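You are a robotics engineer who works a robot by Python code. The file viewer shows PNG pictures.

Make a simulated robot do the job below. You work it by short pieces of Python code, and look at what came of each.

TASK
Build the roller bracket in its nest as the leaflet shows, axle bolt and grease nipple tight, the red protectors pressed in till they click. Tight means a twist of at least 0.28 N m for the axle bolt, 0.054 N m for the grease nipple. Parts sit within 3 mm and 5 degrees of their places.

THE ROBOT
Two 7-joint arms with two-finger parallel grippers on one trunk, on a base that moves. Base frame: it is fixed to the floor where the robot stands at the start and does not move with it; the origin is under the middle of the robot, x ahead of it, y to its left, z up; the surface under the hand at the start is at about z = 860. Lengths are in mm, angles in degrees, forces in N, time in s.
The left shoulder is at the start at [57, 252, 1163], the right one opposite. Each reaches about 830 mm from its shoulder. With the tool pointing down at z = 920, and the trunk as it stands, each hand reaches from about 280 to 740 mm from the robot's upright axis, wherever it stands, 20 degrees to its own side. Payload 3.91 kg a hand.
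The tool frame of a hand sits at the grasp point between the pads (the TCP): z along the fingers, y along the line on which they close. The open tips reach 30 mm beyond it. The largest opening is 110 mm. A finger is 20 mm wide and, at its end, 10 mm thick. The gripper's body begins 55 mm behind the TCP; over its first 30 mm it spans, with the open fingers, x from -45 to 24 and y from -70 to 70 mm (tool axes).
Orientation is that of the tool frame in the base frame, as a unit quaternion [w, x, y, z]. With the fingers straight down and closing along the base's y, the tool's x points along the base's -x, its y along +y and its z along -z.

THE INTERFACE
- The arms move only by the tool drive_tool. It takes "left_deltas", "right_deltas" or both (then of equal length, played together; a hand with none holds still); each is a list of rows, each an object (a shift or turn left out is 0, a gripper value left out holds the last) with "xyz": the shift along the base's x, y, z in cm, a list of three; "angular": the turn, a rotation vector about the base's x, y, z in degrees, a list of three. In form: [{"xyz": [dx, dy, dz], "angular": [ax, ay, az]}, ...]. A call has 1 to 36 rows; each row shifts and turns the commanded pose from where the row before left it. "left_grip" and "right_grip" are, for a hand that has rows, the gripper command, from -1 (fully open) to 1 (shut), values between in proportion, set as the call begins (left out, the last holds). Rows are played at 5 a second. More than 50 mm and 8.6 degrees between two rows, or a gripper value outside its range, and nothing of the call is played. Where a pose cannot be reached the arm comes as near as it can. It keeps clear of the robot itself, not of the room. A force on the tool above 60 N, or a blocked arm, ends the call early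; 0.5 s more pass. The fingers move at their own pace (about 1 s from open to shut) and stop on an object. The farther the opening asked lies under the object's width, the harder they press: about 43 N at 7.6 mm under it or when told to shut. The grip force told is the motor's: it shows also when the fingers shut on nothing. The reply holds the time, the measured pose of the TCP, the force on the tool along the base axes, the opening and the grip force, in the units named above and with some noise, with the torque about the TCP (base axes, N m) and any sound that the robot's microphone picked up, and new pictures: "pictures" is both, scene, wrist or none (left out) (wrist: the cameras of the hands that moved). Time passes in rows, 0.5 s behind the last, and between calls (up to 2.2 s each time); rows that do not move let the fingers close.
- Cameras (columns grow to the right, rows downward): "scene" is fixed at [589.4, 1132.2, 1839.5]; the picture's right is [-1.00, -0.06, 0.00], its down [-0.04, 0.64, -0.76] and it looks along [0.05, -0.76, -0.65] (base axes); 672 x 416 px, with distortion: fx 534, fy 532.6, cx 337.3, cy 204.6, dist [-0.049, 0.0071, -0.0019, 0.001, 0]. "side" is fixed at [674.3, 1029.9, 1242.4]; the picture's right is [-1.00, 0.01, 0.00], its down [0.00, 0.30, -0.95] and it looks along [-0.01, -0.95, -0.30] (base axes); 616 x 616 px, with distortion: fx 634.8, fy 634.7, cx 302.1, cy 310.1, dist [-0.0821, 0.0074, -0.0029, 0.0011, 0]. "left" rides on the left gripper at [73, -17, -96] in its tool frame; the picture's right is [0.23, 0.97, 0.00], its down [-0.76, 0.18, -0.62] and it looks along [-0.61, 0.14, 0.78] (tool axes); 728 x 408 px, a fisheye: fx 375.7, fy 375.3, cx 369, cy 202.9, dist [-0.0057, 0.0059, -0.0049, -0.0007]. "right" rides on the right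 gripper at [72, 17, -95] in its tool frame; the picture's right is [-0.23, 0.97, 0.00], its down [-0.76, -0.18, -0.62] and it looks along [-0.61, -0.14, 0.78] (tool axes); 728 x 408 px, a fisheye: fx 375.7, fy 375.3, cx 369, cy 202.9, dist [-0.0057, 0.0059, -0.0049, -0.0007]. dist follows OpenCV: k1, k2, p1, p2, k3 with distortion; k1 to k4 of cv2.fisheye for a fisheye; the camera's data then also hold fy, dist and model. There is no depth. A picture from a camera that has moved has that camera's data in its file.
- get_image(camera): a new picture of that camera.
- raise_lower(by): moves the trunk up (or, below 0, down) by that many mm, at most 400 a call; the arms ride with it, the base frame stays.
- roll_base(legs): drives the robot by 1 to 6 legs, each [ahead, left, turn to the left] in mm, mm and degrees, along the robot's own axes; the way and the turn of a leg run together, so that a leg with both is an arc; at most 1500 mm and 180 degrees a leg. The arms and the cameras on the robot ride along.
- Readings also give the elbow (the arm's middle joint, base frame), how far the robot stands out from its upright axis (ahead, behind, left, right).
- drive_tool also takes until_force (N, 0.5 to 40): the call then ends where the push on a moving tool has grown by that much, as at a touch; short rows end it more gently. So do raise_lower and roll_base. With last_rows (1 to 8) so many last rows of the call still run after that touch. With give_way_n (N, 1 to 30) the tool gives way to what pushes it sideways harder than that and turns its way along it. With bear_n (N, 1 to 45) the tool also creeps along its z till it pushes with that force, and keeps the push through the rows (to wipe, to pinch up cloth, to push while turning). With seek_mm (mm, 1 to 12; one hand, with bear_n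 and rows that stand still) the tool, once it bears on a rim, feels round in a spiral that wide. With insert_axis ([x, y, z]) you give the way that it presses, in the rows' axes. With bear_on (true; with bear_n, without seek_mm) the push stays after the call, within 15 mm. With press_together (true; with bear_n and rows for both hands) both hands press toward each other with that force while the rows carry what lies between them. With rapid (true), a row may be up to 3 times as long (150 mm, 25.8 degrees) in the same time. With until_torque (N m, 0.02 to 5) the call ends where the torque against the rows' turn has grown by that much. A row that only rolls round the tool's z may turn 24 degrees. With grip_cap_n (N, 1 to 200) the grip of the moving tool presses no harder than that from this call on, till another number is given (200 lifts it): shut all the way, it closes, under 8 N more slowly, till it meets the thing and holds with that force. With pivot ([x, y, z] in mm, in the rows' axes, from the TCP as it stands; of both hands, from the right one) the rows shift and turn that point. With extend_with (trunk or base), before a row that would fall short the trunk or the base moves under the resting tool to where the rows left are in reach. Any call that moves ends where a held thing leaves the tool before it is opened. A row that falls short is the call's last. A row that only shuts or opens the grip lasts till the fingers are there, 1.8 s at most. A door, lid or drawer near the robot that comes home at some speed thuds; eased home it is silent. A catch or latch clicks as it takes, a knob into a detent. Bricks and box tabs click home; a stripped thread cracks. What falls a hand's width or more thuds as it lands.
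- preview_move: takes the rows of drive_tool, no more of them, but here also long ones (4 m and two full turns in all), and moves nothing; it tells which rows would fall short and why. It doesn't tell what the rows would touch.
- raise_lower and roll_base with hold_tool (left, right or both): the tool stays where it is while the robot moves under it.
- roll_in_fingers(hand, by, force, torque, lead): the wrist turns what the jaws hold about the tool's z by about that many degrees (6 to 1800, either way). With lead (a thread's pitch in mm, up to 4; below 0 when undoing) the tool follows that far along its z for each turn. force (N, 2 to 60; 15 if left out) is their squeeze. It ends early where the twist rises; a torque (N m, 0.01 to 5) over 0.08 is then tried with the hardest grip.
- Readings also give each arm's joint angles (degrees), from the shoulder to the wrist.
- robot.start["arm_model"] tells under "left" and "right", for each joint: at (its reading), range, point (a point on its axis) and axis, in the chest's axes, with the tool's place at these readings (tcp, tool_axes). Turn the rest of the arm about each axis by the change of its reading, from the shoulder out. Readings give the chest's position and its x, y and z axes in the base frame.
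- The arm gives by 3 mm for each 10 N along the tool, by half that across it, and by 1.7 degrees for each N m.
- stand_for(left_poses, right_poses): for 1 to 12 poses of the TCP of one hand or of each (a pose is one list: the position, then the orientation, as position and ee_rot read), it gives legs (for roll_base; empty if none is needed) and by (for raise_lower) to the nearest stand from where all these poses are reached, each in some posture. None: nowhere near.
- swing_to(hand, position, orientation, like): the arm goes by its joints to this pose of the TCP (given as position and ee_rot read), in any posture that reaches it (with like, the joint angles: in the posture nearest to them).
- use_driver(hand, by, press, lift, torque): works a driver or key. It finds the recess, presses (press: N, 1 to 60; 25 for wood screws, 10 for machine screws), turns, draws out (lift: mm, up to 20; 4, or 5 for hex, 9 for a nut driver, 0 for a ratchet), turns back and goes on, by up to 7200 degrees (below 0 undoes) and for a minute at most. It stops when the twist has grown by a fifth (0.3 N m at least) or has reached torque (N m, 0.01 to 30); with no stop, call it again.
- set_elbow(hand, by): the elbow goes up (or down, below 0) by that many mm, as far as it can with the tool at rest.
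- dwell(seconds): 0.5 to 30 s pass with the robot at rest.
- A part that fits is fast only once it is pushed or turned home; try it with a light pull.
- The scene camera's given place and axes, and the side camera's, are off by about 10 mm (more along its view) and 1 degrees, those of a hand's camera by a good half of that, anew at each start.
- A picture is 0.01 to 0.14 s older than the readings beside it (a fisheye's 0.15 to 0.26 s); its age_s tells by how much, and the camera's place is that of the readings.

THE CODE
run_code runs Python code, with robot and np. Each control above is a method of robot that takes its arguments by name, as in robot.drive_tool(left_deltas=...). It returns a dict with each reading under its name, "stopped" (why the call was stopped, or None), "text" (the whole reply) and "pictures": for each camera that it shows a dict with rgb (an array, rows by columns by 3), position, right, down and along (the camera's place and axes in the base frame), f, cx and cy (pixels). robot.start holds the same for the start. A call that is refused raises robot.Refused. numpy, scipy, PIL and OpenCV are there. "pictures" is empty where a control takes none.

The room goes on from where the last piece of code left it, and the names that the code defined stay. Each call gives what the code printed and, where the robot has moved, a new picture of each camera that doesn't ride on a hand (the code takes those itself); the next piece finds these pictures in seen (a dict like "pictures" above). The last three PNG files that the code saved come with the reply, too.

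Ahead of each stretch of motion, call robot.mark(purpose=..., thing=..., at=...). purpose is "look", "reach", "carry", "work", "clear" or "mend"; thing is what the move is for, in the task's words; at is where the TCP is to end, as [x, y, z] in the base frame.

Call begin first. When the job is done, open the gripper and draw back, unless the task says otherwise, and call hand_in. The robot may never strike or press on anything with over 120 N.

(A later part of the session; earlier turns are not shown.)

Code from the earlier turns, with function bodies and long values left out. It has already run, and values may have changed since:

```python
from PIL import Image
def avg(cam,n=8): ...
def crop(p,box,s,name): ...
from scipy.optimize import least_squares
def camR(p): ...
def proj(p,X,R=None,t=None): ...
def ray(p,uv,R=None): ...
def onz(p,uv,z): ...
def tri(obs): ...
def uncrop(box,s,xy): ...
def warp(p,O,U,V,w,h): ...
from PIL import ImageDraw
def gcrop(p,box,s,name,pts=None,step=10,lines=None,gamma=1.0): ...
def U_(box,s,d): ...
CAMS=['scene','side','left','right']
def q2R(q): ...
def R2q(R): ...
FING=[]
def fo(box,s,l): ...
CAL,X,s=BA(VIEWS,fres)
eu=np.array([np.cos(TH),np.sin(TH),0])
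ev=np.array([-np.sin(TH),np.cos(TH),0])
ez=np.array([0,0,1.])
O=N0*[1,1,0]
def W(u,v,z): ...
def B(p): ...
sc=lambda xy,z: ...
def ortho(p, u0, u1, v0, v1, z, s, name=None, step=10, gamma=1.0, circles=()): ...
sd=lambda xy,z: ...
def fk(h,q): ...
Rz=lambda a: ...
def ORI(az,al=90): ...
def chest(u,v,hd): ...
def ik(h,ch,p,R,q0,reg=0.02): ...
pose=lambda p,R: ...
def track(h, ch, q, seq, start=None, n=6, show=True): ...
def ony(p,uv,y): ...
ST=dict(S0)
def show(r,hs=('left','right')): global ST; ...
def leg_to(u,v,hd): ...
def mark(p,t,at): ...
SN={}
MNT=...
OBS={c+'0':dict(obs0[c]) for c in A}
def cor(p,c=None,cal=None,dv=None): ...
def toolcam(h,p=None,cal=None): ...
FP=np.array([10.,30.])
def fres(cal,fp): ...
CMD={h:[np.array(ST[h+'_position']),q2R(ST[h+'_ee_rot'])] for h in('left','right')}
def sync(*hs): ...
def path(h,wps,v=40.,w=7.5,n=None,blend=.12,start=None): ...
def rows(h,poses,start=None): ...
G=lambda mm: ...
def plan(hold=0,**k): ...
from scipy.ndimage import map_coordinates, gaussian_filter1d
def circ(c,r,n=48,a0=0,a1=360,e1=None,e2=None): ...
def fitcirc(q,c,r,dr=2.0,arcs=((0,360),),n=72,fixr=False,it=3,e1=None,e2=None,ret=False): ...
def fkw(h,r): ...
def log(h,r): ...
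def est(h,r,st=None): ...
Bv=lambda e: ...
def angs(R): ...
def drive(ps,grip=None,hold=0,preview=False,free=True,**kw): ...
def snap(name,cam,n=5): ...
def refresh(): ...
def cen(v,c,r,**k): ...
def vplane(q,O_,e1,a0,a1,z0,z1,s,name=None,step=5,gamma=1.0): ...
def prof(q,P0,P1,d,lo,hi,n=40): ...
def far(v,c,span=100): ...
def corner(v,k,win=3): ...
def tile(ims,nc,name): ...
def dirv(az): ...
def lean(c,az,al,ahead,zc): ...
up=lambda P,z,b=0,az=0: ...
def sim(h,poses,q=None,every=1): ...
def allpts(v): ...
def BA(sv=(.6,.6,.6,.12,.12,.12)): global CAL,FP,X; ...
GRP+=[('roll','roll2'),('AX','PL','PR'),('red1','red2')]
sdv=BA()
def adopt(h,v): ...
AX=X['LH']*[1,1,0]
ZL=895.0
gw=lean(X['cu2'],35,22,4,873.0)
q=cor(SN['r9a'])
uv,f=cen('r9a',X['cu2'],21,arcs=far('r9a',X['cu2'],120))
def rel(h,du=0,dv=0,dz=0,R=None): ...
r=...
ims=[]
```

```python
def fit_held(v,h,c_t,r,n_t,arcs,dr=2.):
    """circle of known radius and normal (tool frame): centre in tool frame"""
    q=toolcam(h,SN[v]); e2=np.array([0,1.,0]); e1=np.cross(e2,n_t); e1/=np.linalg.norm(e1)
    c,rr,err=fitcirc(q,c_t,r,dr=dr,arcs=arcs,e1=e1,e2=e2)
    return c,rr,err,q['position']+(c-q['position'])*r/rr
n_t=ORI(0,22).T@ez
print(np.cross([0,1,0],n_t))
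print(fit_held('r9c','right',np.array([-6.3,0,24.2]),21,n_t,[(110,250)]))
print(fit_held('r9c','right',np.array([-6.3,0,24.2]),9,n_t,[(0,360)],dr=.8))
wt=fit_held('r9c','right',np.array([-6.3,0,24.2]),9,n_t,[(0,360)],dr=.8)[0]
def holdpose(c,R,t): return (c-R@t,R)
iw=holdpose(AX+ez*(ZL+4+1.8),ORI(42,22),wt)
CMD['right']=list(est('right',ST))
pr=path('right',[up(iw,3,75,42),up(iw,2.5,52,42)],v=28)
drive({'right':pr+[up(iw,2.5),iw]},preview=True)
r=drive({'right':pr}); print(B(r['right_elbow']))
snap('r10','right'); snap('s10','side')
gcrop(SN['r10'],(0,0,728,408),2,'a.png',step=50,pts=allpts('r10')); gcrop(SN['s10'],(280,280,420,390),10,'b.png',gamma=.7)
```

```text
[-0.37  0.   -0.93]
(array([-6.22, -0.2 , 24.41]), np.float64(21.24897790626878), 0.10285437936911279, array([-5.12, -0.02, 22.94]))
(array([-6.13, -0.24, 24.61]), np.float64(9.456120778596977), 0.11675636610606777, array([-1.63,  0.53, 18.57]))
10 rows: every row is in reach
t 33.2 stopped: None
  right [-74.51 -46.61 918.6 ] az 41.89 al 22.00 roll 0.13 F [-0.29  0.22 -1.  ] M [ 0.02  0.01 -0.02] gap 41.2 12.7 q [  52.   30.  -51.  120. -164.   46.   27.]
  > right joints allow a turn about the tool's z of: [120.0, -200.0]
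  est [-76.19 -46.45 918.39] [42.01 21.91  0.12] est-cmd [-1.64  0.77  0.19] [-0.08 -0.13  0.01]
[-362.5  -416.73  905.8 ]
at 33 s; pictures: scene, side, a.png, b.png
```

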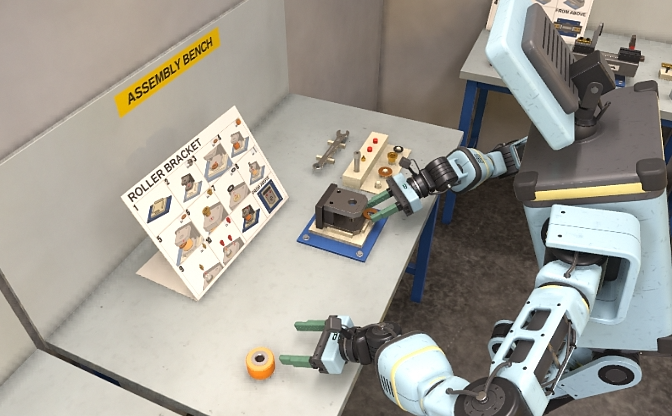

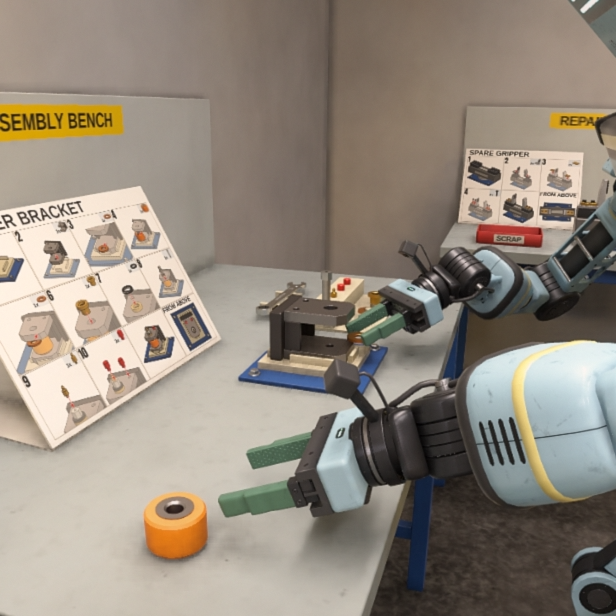

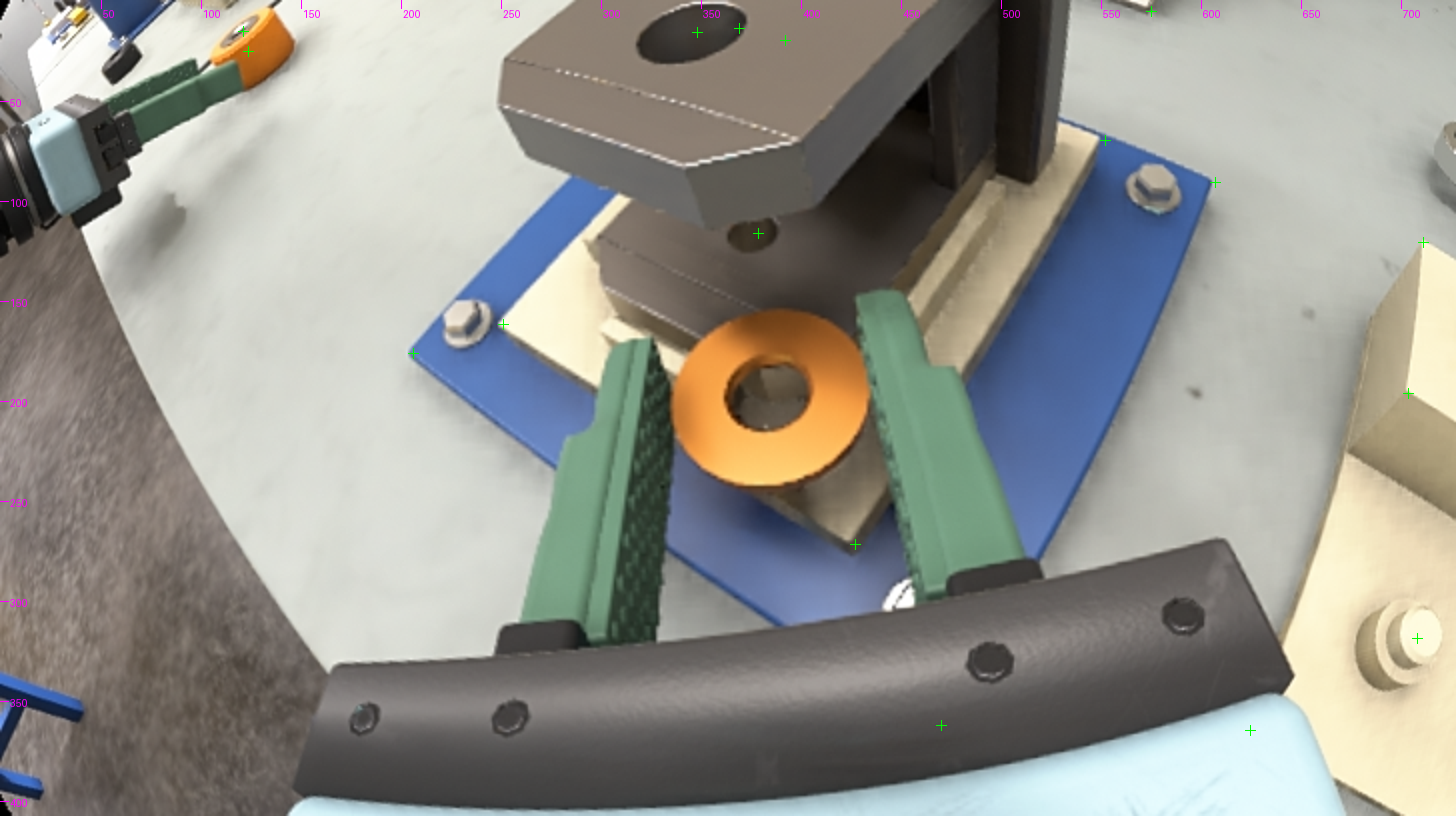

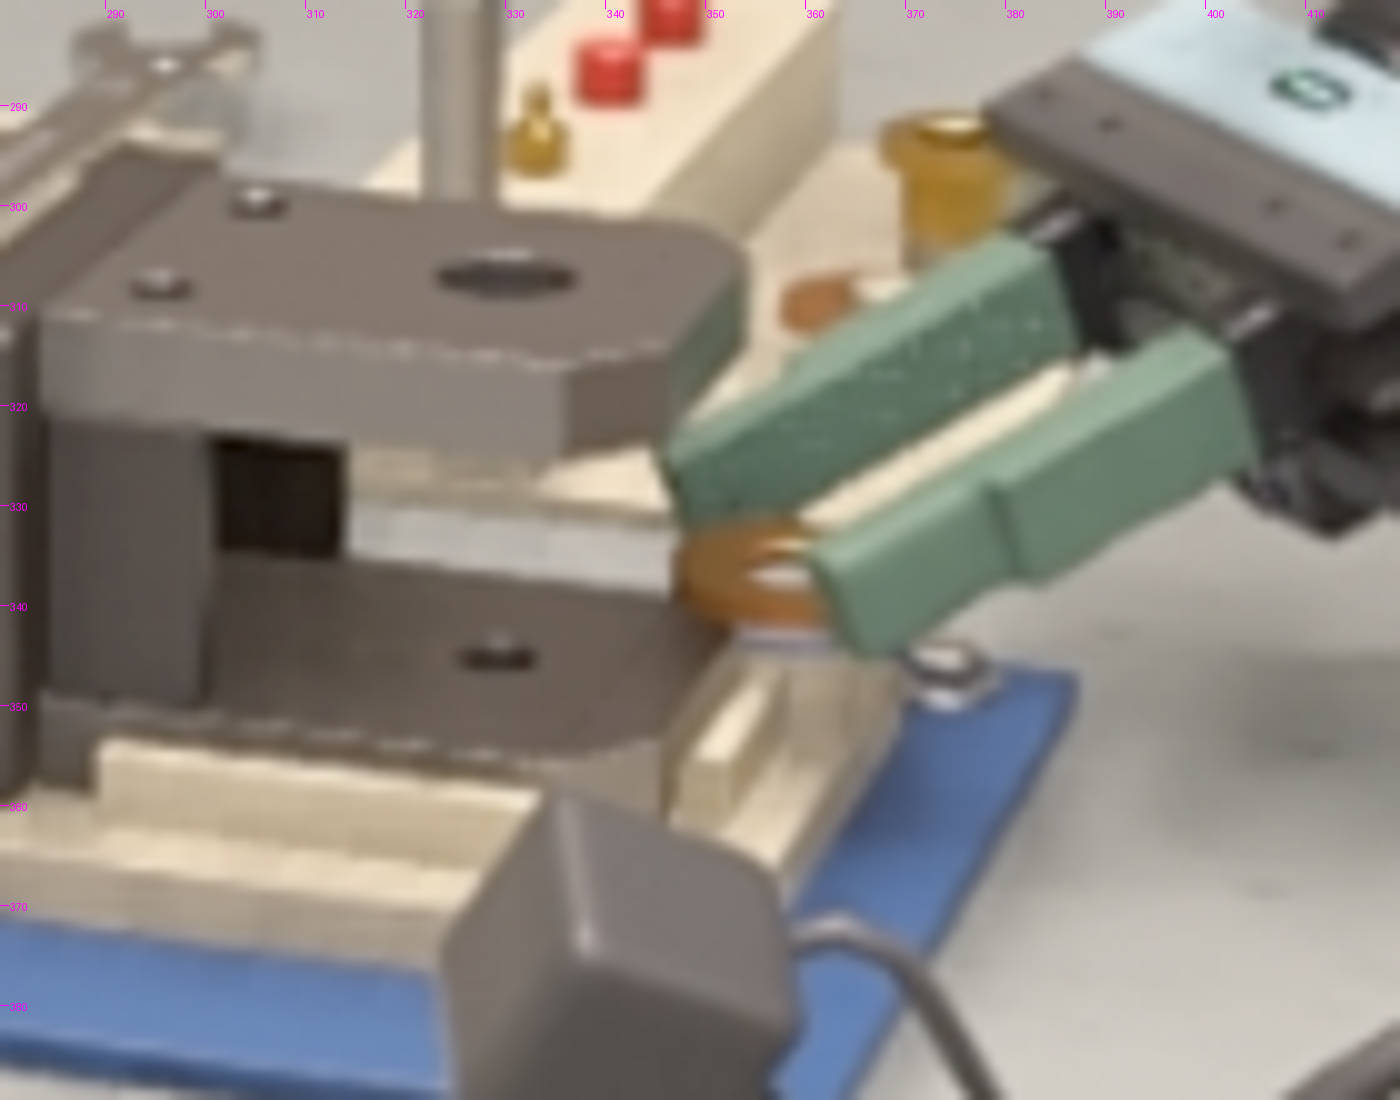

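```python
MP=dict(ua=-20.9,va=1.3,yaw=-0.2,zf=879.,hw=40.,ch=20.2,fr=33.,fw=26.,t1=16.,t2=63.,t3=79.,rH=11.3,rL=6.2,rP=5.25,pu=48.,pv=24.,bk0=64.,bk1=81.5,bw=50.5,cu0=-73.7,cu1=75.9,cv0=-61.,cv1=63.1,bu0=-96.2,bu1=92.2,bv0=-98.,bv1=100.7,zb=866.2,nyaw=0.)
def model(m):
    Rb=Rz(m['yaw'])[:2,:2]; T=lambda l:np.array(l,float)@Rb.T+[m['ua'],m['va']]; N=lambda l:np.array(l,float)@Rz(m['nyaw'])[:2,:2].T
    z=m['zf']; ck=T([(m['bk0'],m['hw']),(-m['ch'],m['hw']),(-m['fr'],m['fw']),(-m['fr'],-m['fw']),(-m['ch'],-m['hw']),(m['bk0'],-m['hw'])])
    rect=lambda a,b,c,d:[(b,d),(a,d),(a,c),(b,c)]
    cr=N(rect(m['cu0'],m['cu1'],m['cv0'],m['cv1'])); bl=N(rect(m['bu0'],m['bu1'],m['bv0'],m['bv1']))
    pr=[(ck,z,z+m['t1']),(ck,z+m['t2'],z+m['t3']),(T(rect(m['bk0'],m['bk1']+1,-m['bw']-1,m['bw']+1)),z,z+m['t3']+1),(T(rect(32,64,-38,38)),z,z+70),(cr,m['zb'],z),(bl,860,m['zb'])]
    for a in[(-44,30,41.5,51),(-44,30,-49,-39.5),(-65,-54.5,-21,24),(61,70,-41,43)]: pr.append((N(rect(*a)),z,z+12))
    P=[];D=[]
    def seg(a,b,n):
        a=np.array(a);b=np.array(b); t=np.linspace(.1,.9,n)[:,None]; P.append(a+(b-a)*t); D.append(np.tile((b-a)/np.linalg.norm(b-a),(n,1)))
    for zz in(m['t1'],m['t2'],m['t3']):
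        for i,n in enumerate((20,7,14,7,20)): seg([*ck[i],z+zz],[*ck[i+1],z+zz],n)
    for i in(1,2,3,4): seg([*ck[i],z+m['t2']],[*ck[i],z+m['t3']],5)
    for i in range(4): seg([*cr[i],z],[*cr[(i+1)%4],z],18); seg([*bl[i],m['zb']],[*bl[(i+1)%4],m['zb']],14)
    for c,zz,r,n in[((0,0),m['t3'],m['rH'],30),((0,0),m['t1'],m['rL'],20),((m['pu'],m['pv']),m['t3'],m['rP'],16),((m['pu'],-m['pv']),m['t3'],m['rP'],16)]:
        a=np.linspace(0,2*np.pi,n,endpoint=False); c=T([c])[0]
        P.append(np.c_[c[0]+r*np.cos(a),c[1]+r*np.sin(a),np.full(n,z+zz)]); D.append(np.c_[-np.sin(a),np.cos(a),0*a])
    return np.concatenate(P),np.concatenate(D),pr
WB=lambda P:O+P@np.stack([eu,ev,ez])
def hits(P,c,poly,z0,z1,sh=.15):
    poly=np.array(poly); e=np.roll(poly,-1,0)-poly; n=np.c_[e[:,1],-e[:,0]]; n/=np.linalg.norm(n,axis=1)[:,None]
    if ((poly-poly.mean(0))*n).sum()<0: n=-n
    Nn=np.r_[np.c_[n,np.zeros(len(n))],[[0,0,1],[0,0,-1]]]; d=np.r_[(n*poly).sum(1),z1,-z0]-sh
    num=d-P@Nn.T; den=(c-P)@Nn.T
    with np.errstate(all='ignore'): t=num/den
    t0=np.maximum(np.where(den<0,t,-9).max(1),0); t1=np.minimum(np.where(den>0,t,9).min(1),1)
    return t0<t1
ngon=lambda c,r:np.array(c)[:2]+r*np.c_[np.cos(np.arange(16)*np.pi/8),np.sin(np.arange(16)*np.pi/8)]
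def meas(v,m,dv,rad):
    p=SN[v]; q=cor(p,dv=dv); P,D,pr=model(m); c=B(q['position']); ok=np.ones(len(P),bool)
    for a in pr+p.get('occ',[]): ok&=~hits(P,c,*a)
    uv=proj(q,WB(P)); H_,W_=p['rgb'].shape[:2]; ok&=(uv[:,0]>6)&(uv[:,0]<W_-7)&(uv[:,1]>5)&(uv[:,1]<H_-7)
    if p['cam'] in MNT:
        Pt=(WB(P)-q['t'])@q['Rt']; ct=(q['position']-q['t'])@q['Rt']; g=p['gap']/2; rect=lambda a,b,c,d:[(b,d),(a,d),(a,c),(b,c)]
        for s in(1,-1):
            ok&=~hits(Pt,ct,rect(-12,12,s*(g-2),s*(g+12)),0,32); ok&=~hits(Pt,ct,rect(-14,14,s*(g-2),s*(g+20)),-60,9)
        ok&=~hits(Pt,ct,rect(-45,26,-72,72),-110,-53)
    idx=np.where(ok)[0]; uv=uv[idx]; t=proj(q,WB(P[idx]+D[idx]*.2))-uv; t/=np.linalg.norm(t,axis=1)[:,None]; n=np.c_[-t[:,1],t[:,0]]
    s=np.arange(-rad,rad+.01,.1); I=0
    for o in(-1,0,1):
        xy=uv[:,None]+n[:,None]*s[None,:,None]+o*t[:,None]
        I=I+np.stack([map_coordinates(p['f32'][...,j],[xy[...,1],xy[...,0]],order=1,mode='nearest') for j in range(3)],-1)/3
    g=np.linalg.norm(gaussian_filter1d(I,6,axis=1,order=1,mode='nearest'),axis=-1)*10; i=g.argmax(1); k=(i>5)&(i<len(s)-6)&(g.max(1)>6)
    return idx[k],(uv+n*s[i][:,None])[k],n[k]
def eres(v,m,dv,M,cal=None):
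    P=model(m)[0]; return ((proj(cor(SN[v],cal=cal,dv=dv),WB(P[M[0]]))-M[1])*M[2]).sum(1)
def locate(v,name=None,occ=None):
    if occ is not None: SN[v]['occ']=occ
    dv=np.zeros(6)
    for rad in(6,4,2.5):
        M=meas(v,MP,dv,rad); P=WB(model(MP)[0][M[0]])
        def f(x):
            e=((proj(cor(SN[v],dv=x),P)-M[1])*M[2]).sum(1); c=rad/5
            return np.r_[np.sign(e)*np.sqrt(np.log1p((e/c)**2))*c/1.5,x/[1.2,1.2,1.2,.13,.13,.13]]
        dv=least_squares(f,dv).x
    SN[v]['dv']=dv; SN[v]['M']=M; e=eres(v,MP,dv,M); q=cor(SN[v])
    print(v,'dv',Bv(dv[:3]),dv[3:],'n',len(e),'med',np.median(abs(e)).round(2),'tcp',B(q['t']),angs(q['Rt']))
    if name:
        im=Image.fromarray(SN[v]['rgb']).resize((1456,816),Image.BICUBIC); d=ImageDraw.Draw(im)
        for (a,b),ee in zip(proj(q,P),e): x,y=(a+.5)*2,(b+.5)*2; d.ellipse([x-1.5,y-1.5,x+1.5,y+1.5],fill=(0,255,0) if abs(ee)<.8 else (255,0,0))
        im.save(name)
    return q
refresh()
q=cor(SN['r10']); c=B(q['t']+q['Rt']@wt); SN['r10']['occ']=[(ngon(c,23.5),c[2]-5,c[2]+1)]
EV=['r5','r6','r8','r9a','r9c','r10']
for v in EV: locate(v)
def fitmodel(EV):
    global MP
    ks=list(MP); x0=np.array([MP[k] for k in ks]); sg=np.array([.3 if k in('yaw','nyaw') else .05 if k=='zf' else .6 for k in ks])
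    def f(x):
        m=dict(zip(ks,x[:len(ks)])); dv=x[len(ks):].reshape(-1,6); r=[(x[:len(ks)]-x0)/sg]; P=WB(model(m)[0])
        for v,d in zip(EV,dv):
            M=SN[v]['M']; e=((proj(cor(SN[v],dv=d),P[M[0]])-M[1])*M[2]).sum(1); r+=[np.sign(e)*np.sqrt(np.log1p((e/.5)**2))*.5/1.0,d/[.7,.7,.7,.13,.13,.13]]
        return np.concatenate(r)
    s=least_squares(f,np.r_[x0,np.concatenate([SN[v]['dv'] for v in EV])],max_nfev=12); MP=dict(zip(ks,map(float,s.x[:len(ks)])))
    print({k:round(a,2) for k,a in MP.items()})
fitmodel(EV)
for v in EV: locate(v,{'r10':'a.png','r6':'b.png'}.get(v))
```

```text
Traceback (most recent call last):
  File "code36", line 68, in <module>
    for v in EV: locate(v)
                 ~~~~~~^^^
  File "code36", line 53, in locate
    M=meas(v,MP,dv,rad); P=WB(model(MP)[0][M[0]])
  File "code36", line 39, in meas
    ok&=~hits(Pt,ct,rect(-45,26,-72,72),-110,-53)
         ~~~~^^^^^^^^^^^^^^^^^^^^^^^^^^^^^^^^^^^^
  File "code36", line 23, in hits
    poly=np.array(poly); e=np.roll(poly,-1,0)-poly; n=np.c_[e[:,1],-e[:,0]]; n/=np.linalg.norm(n,axis=1)[:,None]
                                                                             ^^^^^^^^^^^^^^^^^^^^^^^^^^^^^^^^^^^
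numpy._core._exceptions._UFuncOutputCastingError: Cannot cast ufunc 'divide' output from dtype('float64') to dtype('int64') with casting rule 'same_kind'
at 33 s; pictures: none, as the robot has not moved
```

```python
_h=hits
def hits(P,c,poly,z0,z1,sh=.15): return _h(P,c,np.array(poly,float),z0,z1,sh)
for v in EV: locate(v)
def fitmodel(EV):
    global MP
    ks=list(MP); x0=np.array([MP[k] for k in ks]); sg=np.array([.3 if k in('yaw','nyaw') else .05 if k=='zf' else .6 for k in ks])
    def f(x):
        m=dict(zip(ks,x[:len(ks)])); dv=x[len(ks):].reshape(-1,6); r=[(x[:len(ks)]-x0)/sg]; P=WB(model(m)[0])
        for v,d in zip(EV,dv):
            M=SN[v]['M']; e=((proj(cor(SN[v],dv=d),P[M[0]])-M[1])*M[2]).sum(1); r+=[np.sign(e)*np.sqrt(np.log1p((e/.5)**2))*.5/1.0,d/[.7,.7,.7,.13,.13,.13]]
        return np.concatenate(r)
    s=least_squares(f,np.r_[x0,np.concatenate([SN[v]['dv'] for v in EV])],max_nfev=12); MP=dict(zip(ks,map(float,s.x[:len(ks)])))
    print({k:round(a,2) for k,a in MP.items()})
fitmodel(EV)
for v in EV: locate(v,{'r10':'a.png','r6':'b.png'}.get(v))
```

```text
r5 dv [-0.02 -0.05  0.89] [0.02 0.01 0.02] n 88 med 0.28 tcp [ 17.53   1.07 950.62] [-0.33 90.07 -0.01]
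r6 dv [-0.22  0.35 -0.37] [-0.04  0.04  0.01] n 172 med 0.38 tcp [  16.49   -7.99 1029.62] [ 4.91 89.86 -0.08]
r8 dv [-0.16 -0.7   0.35] [-0.02 -0.03  0.01] n 316 med 0.32 tcp [ -44.48 -206.05  921.03] [35.11 22.11  0.18]
r9a dv [-0.89 -0.6   0.94] [ 0.03 -0.04  0.04] n 284 med 0.29 tcp [ -43.18 -205.85  895.83] [35.16 22.03  0.19]
r9c dv [-0.24 -1.35  0.21] [ 0.   -0.02 -0.01] n 316 med 0.29 tcp [ -42.96 -206.04  919.53] [35.15 21.82 -0.01]
r10 dv [ 0.41 -1.55 -0.11] [-0.04  0.05 -0.04] n 210 med 0.36 tcp [-75.79 -48.   918.29] [41.95 21.98  0.13]
{'ua': -21.03, 'va': 1.15, 'yaw': -0.2, 'zf': 878.99, 'hw': 39.94, 'ch': 19.9, 'fr': 32.87, 'fw': 25.91, 't1': 16.13, 't2': 63.19, 't3': 78.63, 'rH': 11.12, 'rL': 6.34, 'rP': 5.23, 'pu': 48.06, 'pv': 24.07, 'bk0': 64.0, 'bk1': 81.5, 'bw': 50.5, 'cu0': -73.55, 'cu1': 76.08, 'cv0': -60.48, 'cv1': 63.42, 'bu0': -96.44, 'bu1': 92.36, 'bv0': -98.05, 'bv1': 100.74, 'zb': 866.93, 'nyaw': -0.08}
r5 dv [ 0.17 -0.23  0.85] [ 0.04 -0.01  0.04] n 88 med 0.21 tcp [ 17.72   0.89 950.58] [-0.31 90.07 -0.04]
r6 dv [-0.22  0.21 -0.69] [-0.04  0.02  0.  ] n 173 med 0.3 tcp [  16.49   -8.12 1029.3 ] [ 4.9  89.85 -0.08]
r8 dv [ 0.01  0.29 -0.07] [-0.04 -0.01  0.01] n 323 med 0.2 tcp [ -44.31 -205.06  920.62] [35.11 22.14  0.2 ]
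r9a dv [-0.84  0.34  0.75] [-0.01  0.01  0.03] n 282 med 0.19 tcp [ -43.13 -204.91  895.65] [35.15 22.09  0.21]
r9c dv [-0.08 -0.36 -0.26] [-0.01 -0.02 -0.01] n 323 med 0.19 tcp [ -42.8  -205.05  919.06] [35.15 21.83  0.01]
r10 dv [ 0.71 -1.18 -0.8 ] [-0.03  0.03 -0.05] n 212 med 0.29 tcp [-75.48 -47.63 917.59] [41.94 21.96  0.13]
at 33 s; pictures: b.png, a.png
```

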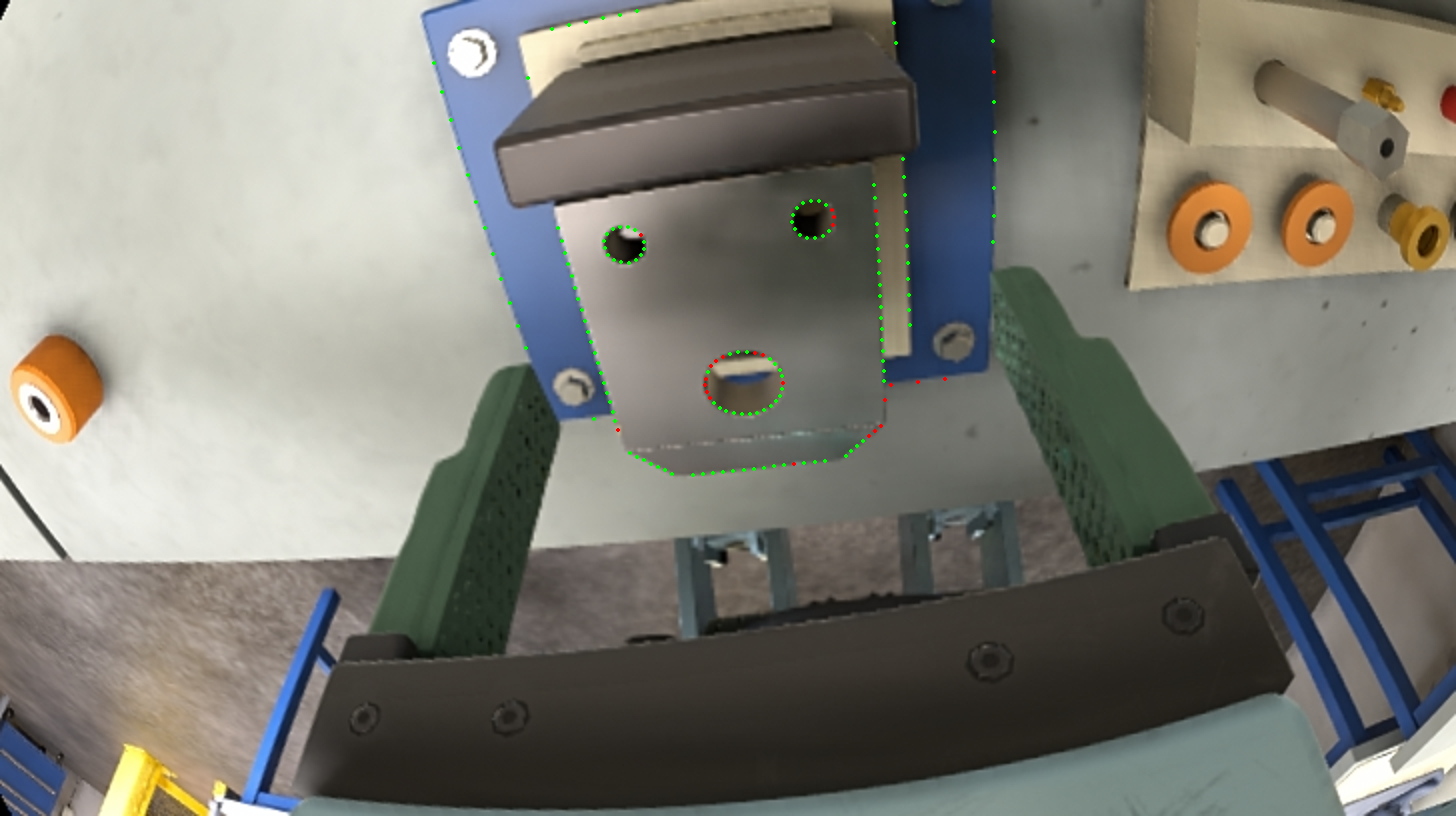

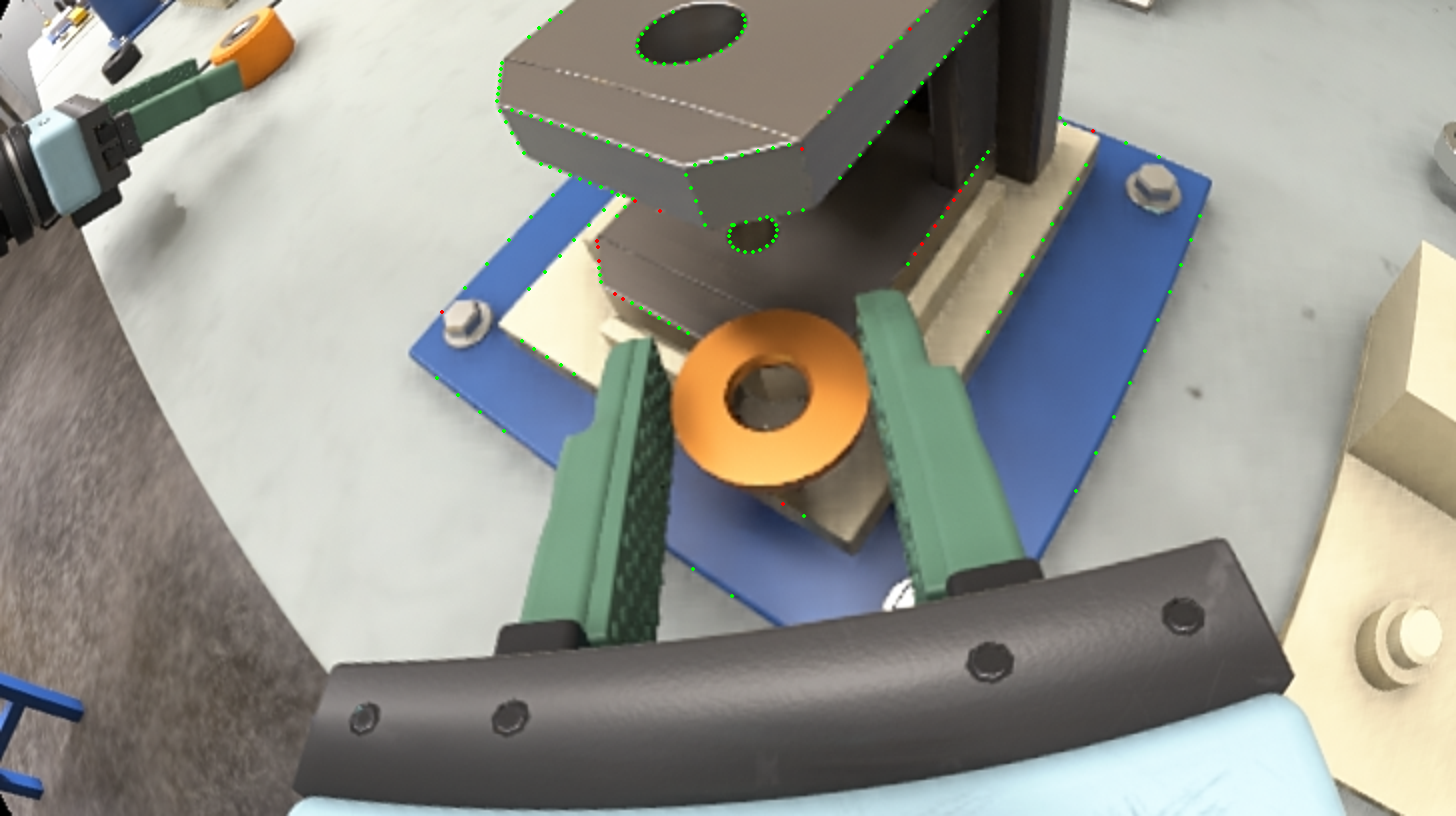

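```python
AX=W(MP['ua'],MP['va'],0); ZL=MP['zf']+MP['t1']; ZU=MP['zf']+MP['t2']; ZT=MP['zf']+79
wt=np.array([-6.0,-0.18,24.2])
adopt('right','r10'); iw=holdpose(AX+ez*(ZL+4+3.0),ORI(42,22),wt)
r=drive({'right':path('right',[up(iw,0.7,20,42),iw],v=10)},until_force=5,free=False)
def heldocc(v,t,r,h):
    q=cor(SN[v]); c=B(q['t']+q['Rt']@t); return [(ngon(c,r+2.5),c[2]-h-1,c[2]+1)]
snap('r11','right'); snap('s11','side'); q=locate('r11','a.png',heldocc('r11',wt,21,4)); print('washer top',B(q['t']+q['Rt']@wt),B(AX),ZL+4)
gcrop(SN['s11'],(280,280,420,390),10,'b.png',gamma=.7)
```

```text
t 35.8 stopped: None
  right [-35.   -12.38 918.7 ] az 41.89 al 22.00 roll 0.13 F [ 0.54 -0.66 -0.6 ] M [-0.03  0.03  0.01] gap 41.2 12.7 q [  57.   22.  -52.  109. -162.   45.   24.]
  > right joints allow a turn about the tool's z of: [110.0, -200.0]
  est [-35.87 -10.83 917.85] [42.01 21.92  0.09] est-cmd [0.04 1.67 1.09] [-0.06 -0.11  0.01]
r11 dv [-1.08 -2.8  -1.02] [ 0.01  0.01 -0.05] n 224 med 0.25 tcp [-36.94 -13.63 916.83] [41.96 21.96  0.1 ]
washer top [-22.03  -0.01 902.22] [-21.03   1.15   0.  ] 899.1272765485234
at 36 s; pictures: scene, side, a.png, b.png
```

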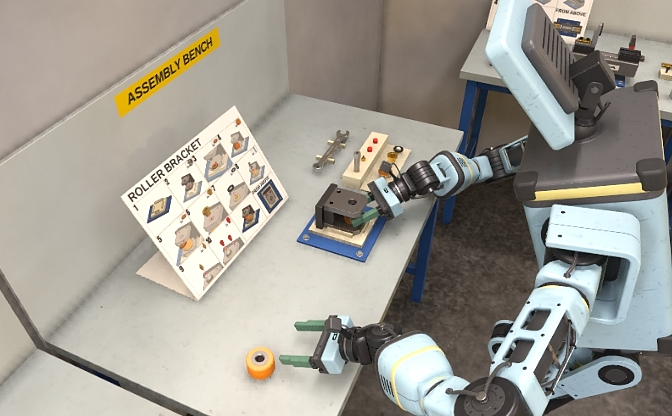

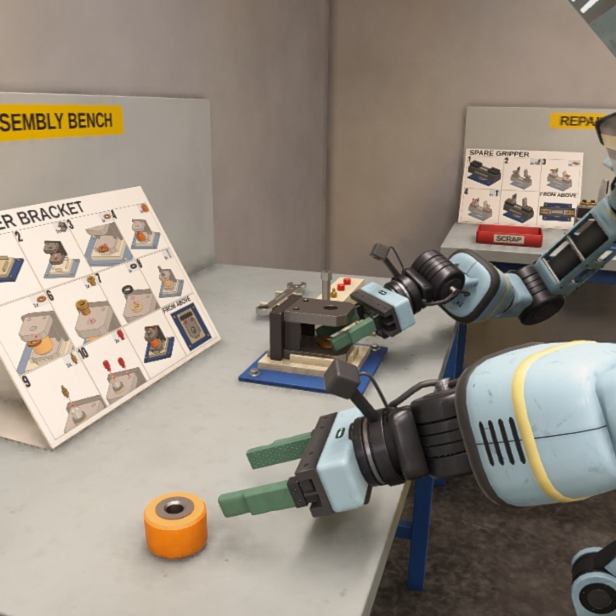

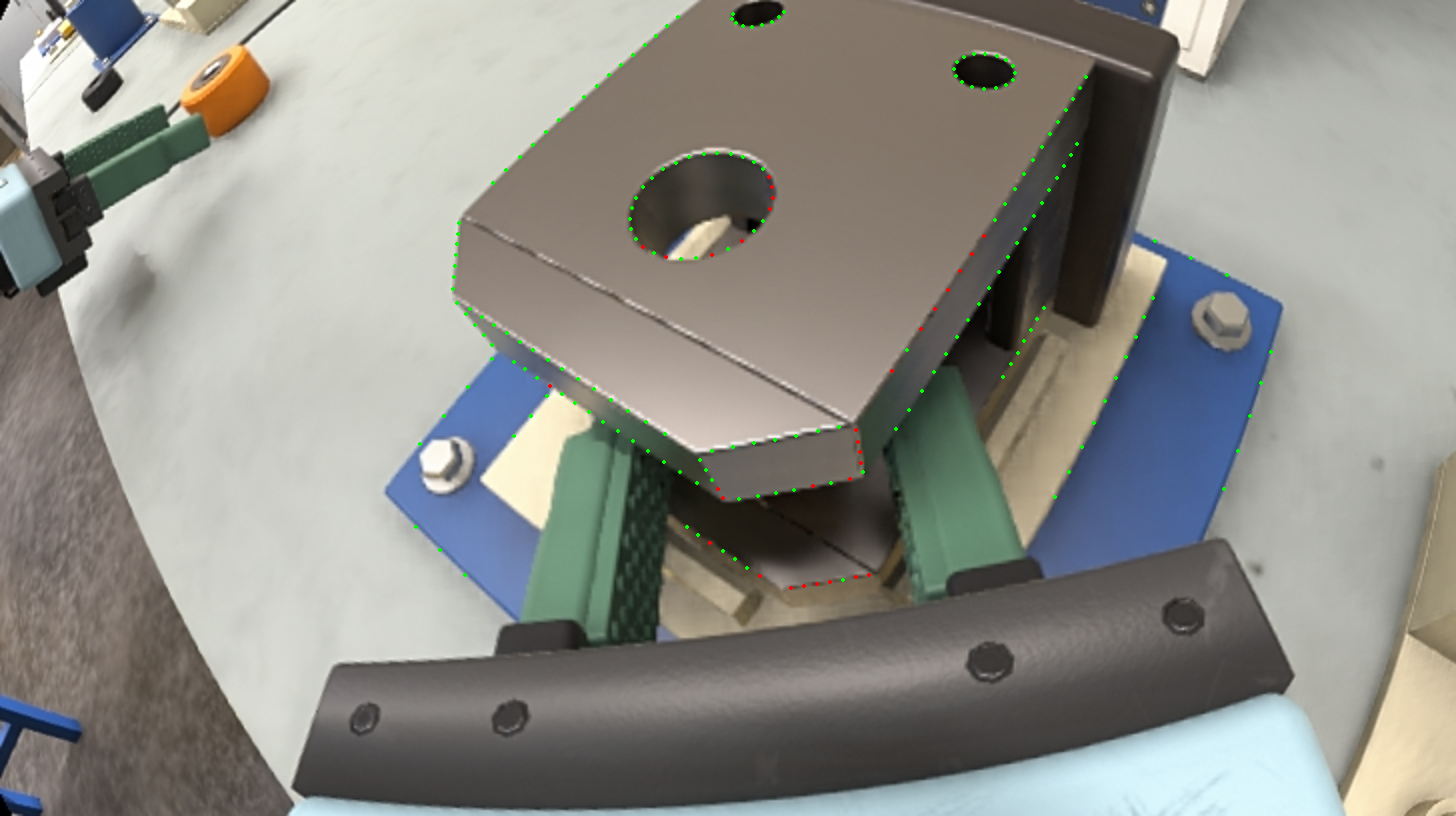

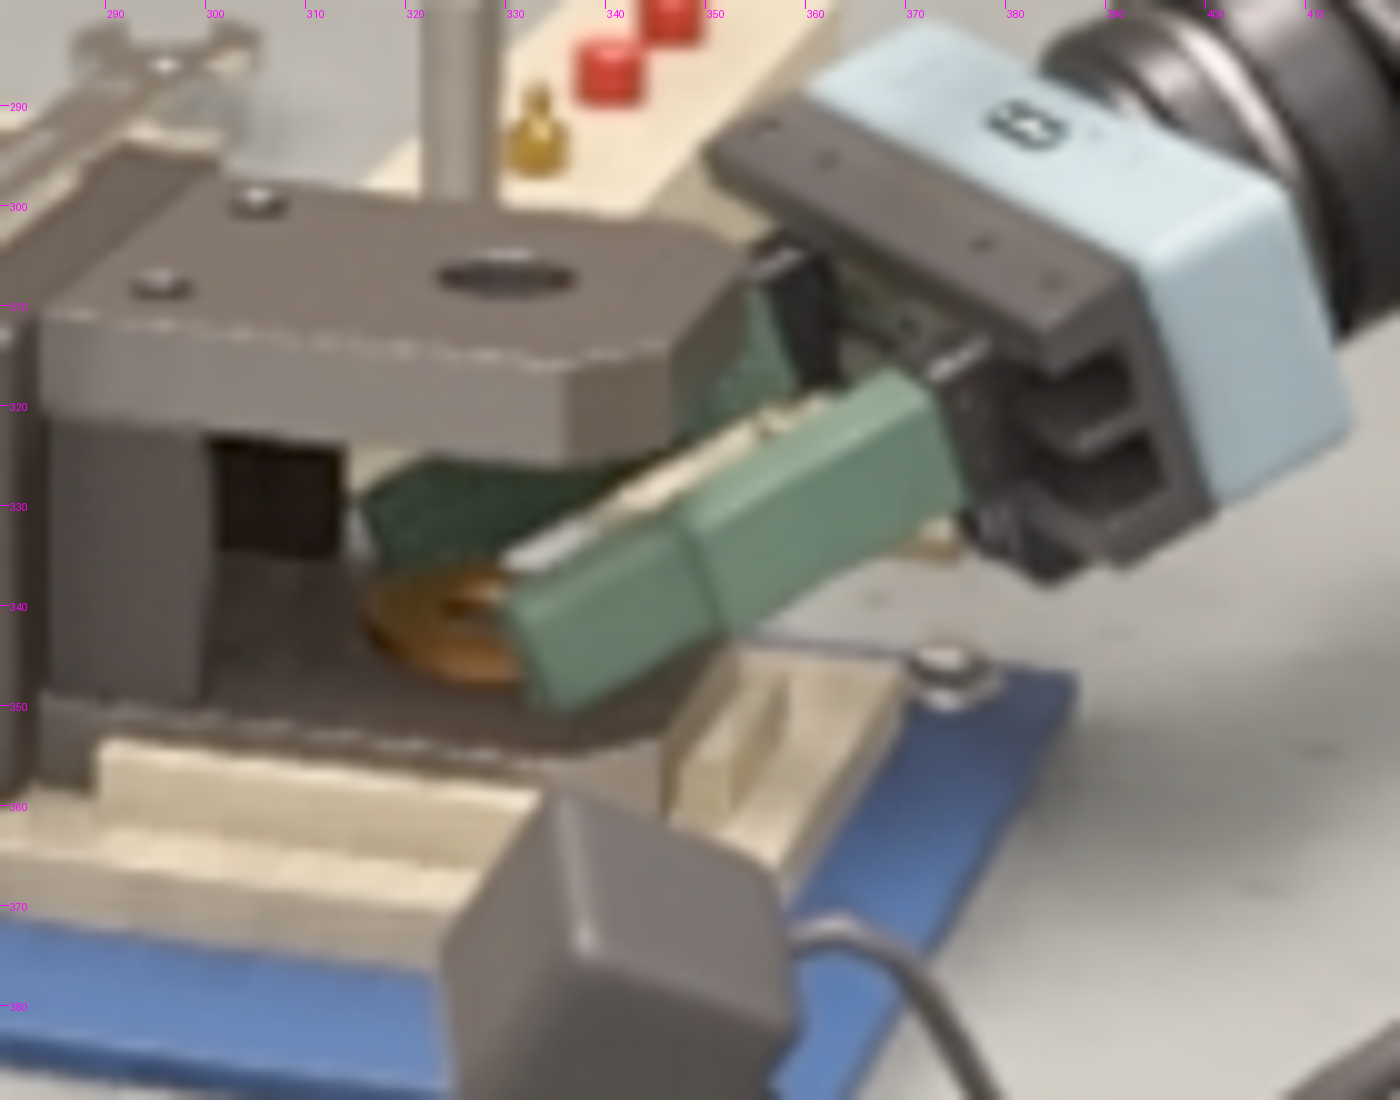

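```python
for i in range(2):
    snap('r11b','right',n=1); q=locate('r11b',None,heldocc('r11b',wt,21,4)); print('washer top',B(q['t']+q['Rt']@wt),SN['r11b']['age_s'],SN['r11b']['position'],SN['r11']['position'],SN['r11']['age_s'])
print(np.abs(SN['r11b']['f32']-SN['r11']['f32']).mean())
print(robot.get_image(camera='right')['taken'])
```

```text
r11b dv [-1.08 -2.81 -1.01] [ 0.01  0.01 -0.04] n 224 med 0.25 tcp [-36.95 -13.64 916.84] [41.96 21.96  0.1 ]
washer top [-22.03  -0.02 902.23] 0.202 [ 550.4   53.  1020.3] [ 550.4   53.  1020.3] 0.202
r11b dv [-1.07 -2.81 -1.01] [ 0.01  0.01 -0.04] n 224 med 0.25 tcp [-36.94 -13.64 916.83] [41.97 21.96  0.1 ]
washer top [-22.03  -0.02 902.22] 0.202 [ 550.4   53.  1020.3] [ 550.4   53.  1020.3] 0.202
8.699486
at 36 s; pictures: none, as the robot has not moved
```

```python
r=drive({'right':[rel('right',.3,.4,-1.3)]},hold=2,free=False)
snap('r12','right'); snap('s12','side'); q=locate('r12',None,heldocc('r12',wt,21,4)); print('washer top',B(q['t']+q['Rt']@wt),B(AX),ZL+4)
```

```text
t 36.9 stopped: None
  right [-35.04 -11.65 915.5 ] az 41.72 al 21.91 roll 0.18 F [0.75 0.58 0.2 ] M [ 0.03  0.03 -0.01] gap 41.2 12.3 q [  57.   22.  -52.  109. -163.   45.   24.]
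  > left_mean force: [-0.12, -0.04, 0.01]
  > right_mean force: [-0.32, 0.05, -0.03]
  > right joints allow a turn about the tool's z of: [110.0, -200.0]
  est [-35.4  -12.19 916.31] [41.86 21.92  0.08] est-cmd [ 0.21 -0.09  0.86] [-0.04 -0.11 -0.14]
r12 dv [-0.09 -0.1   0.28] [-0.01  0.01 -0.01] n 218 med 0.2 tcp [-35.49 -12.29 916.59] [41.9  21.89  0.06]
washer top [-20.55   1.33 902.  ] [-21.03   1.15   0.  ] 899.1272765485234
at 37 s; pictures: scene, side
```

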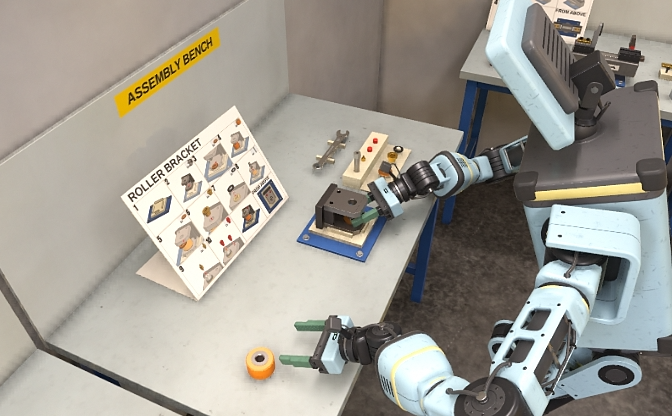

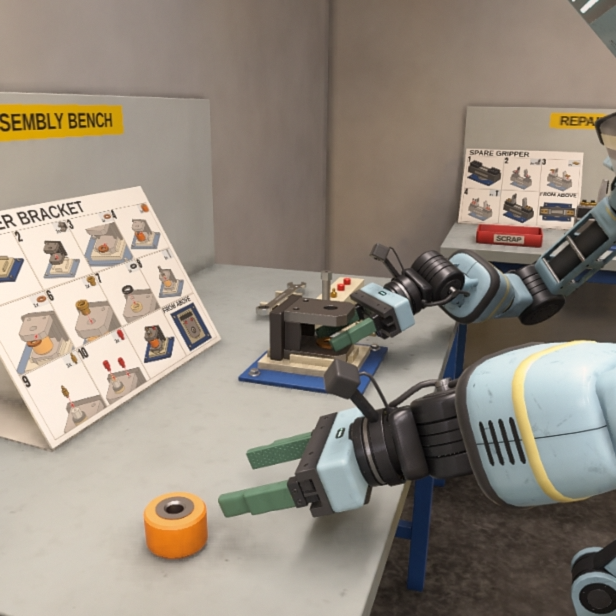

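```python
r=drive({'right':[rel('right',-.4,-.15,-1.6)]},hold=1,free=False)
mark('clear','first copper washer',up(iw,0,55,42)[0])
r=drive({'right':[]},grip={'right':47},hold=1,free=False)
snap('s13a','side')
p0=CMD['right']
r=drive({'right':path('right',[up(p0,1.5,12,42),up(p0,8,62,42)],v=14)},hold=1)
snap('r13','right'); snap('s13','side'); q=locate('r13','a.png',[(ngon(B(AX),23),ZL,ZL+5)])
f=fitcirc(q,AX+ez*(ZL+4),21,arcs=[(110,150),(290,340)],fixr=True); print(B(f[0]),f[1:])
f2=fitcirc(q,AX+ez*(ZL+4),9.3,arcs=[(140,300)],fixr=True); print(B(f2[0]),f2[1:])
b=B(AX); ortho(q,b[0]-40,b[0]+40,b[1]-40,b[1]+40,ZL+4,10,'c.png',circles=[(b[0],b[1],21),(b[0],b[1],9.3)],gamma=.7)
gcrop(SN['s13'],(280,280,420,390),10,'b.png',gamma=.7,lines=[proj(cor(SN['s13']),circ(AX+ez*(ZL+4),21))])
```

```text
t 38.0 stopped: None
  right [-35.42 -11.78 915.4 ] az 41.75 al 21.45 roll 0.01 F [0.16 0.16 4.2 ] M [ 0.01 -0.13  0.01] gap 41.2 13.0 q [  57.   22.  -52.  109. -163.   44.   24.]
  > right joints allow a turn about the tool's z of: [110.0, -200.0]
  est [-35.41 -12.39 915.83] [41.85 21.66 -0.02] est-cmd [ 0.6  -0.15  1.98] [ 0.15 -0.3  -0.15]
t 39.0 stopped: None
  right [-36.33 -12.2  917.  ] az 41.74 al 21.61 roll -0.02 F [-1.61 -0.24 -0.2 ] M [-0.01 -0.    0.01] gap 47.1 0.1 q [  57.   22.  -52.  109. -163.   44.   24.]
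  > left_mean force: [-0.03, 0.15, 0.21]
  > right_mean force: [-0.08, 0.41, 0.22]
  > right joints allow a turn about the tool's z of: [110.0, -200.0]
  est [-35.99 -12.16 915.68] [41.87 21.64 -0.01] est-cmd [0.02 0.08 1.82] [ 0.15 -0.33 -0.13]
t 40.8 stopped: None
  right [-80.51 -54.07 920.6 ] az 41.75 al 22.02 roll -0.11 F [ 0.75  0.58 -0.3 ] M [0.   0.   0.03] gap 47.1 0.1 q [  50.   31.  -49.  121. -162.   47.   26.]
  > right joints allow a turn about the tool's z of: [130.0, -200.0]
  est [-80.85 -54.74 921.02] [41.83 22.13 -0.2 ] est-cmd [ 1.23 -1.01 -0.83] [ 0.13  0.19 -0.17]
r13 dv [1.38 0.87 0.8 ] [-0.01 -0.    0.01] n 222 med 0.31 tcp [-79.48 -53.87 921.82] [41.9  22.12 -0.16]
[-20.45   1.39 899.13] (21, 0.1262692897661264)
[-20.7    1.18 899.13] (9.3, 0.14682200670078327)
at 41 s; pictures: scene, side, a.png, c.png, b.png
```

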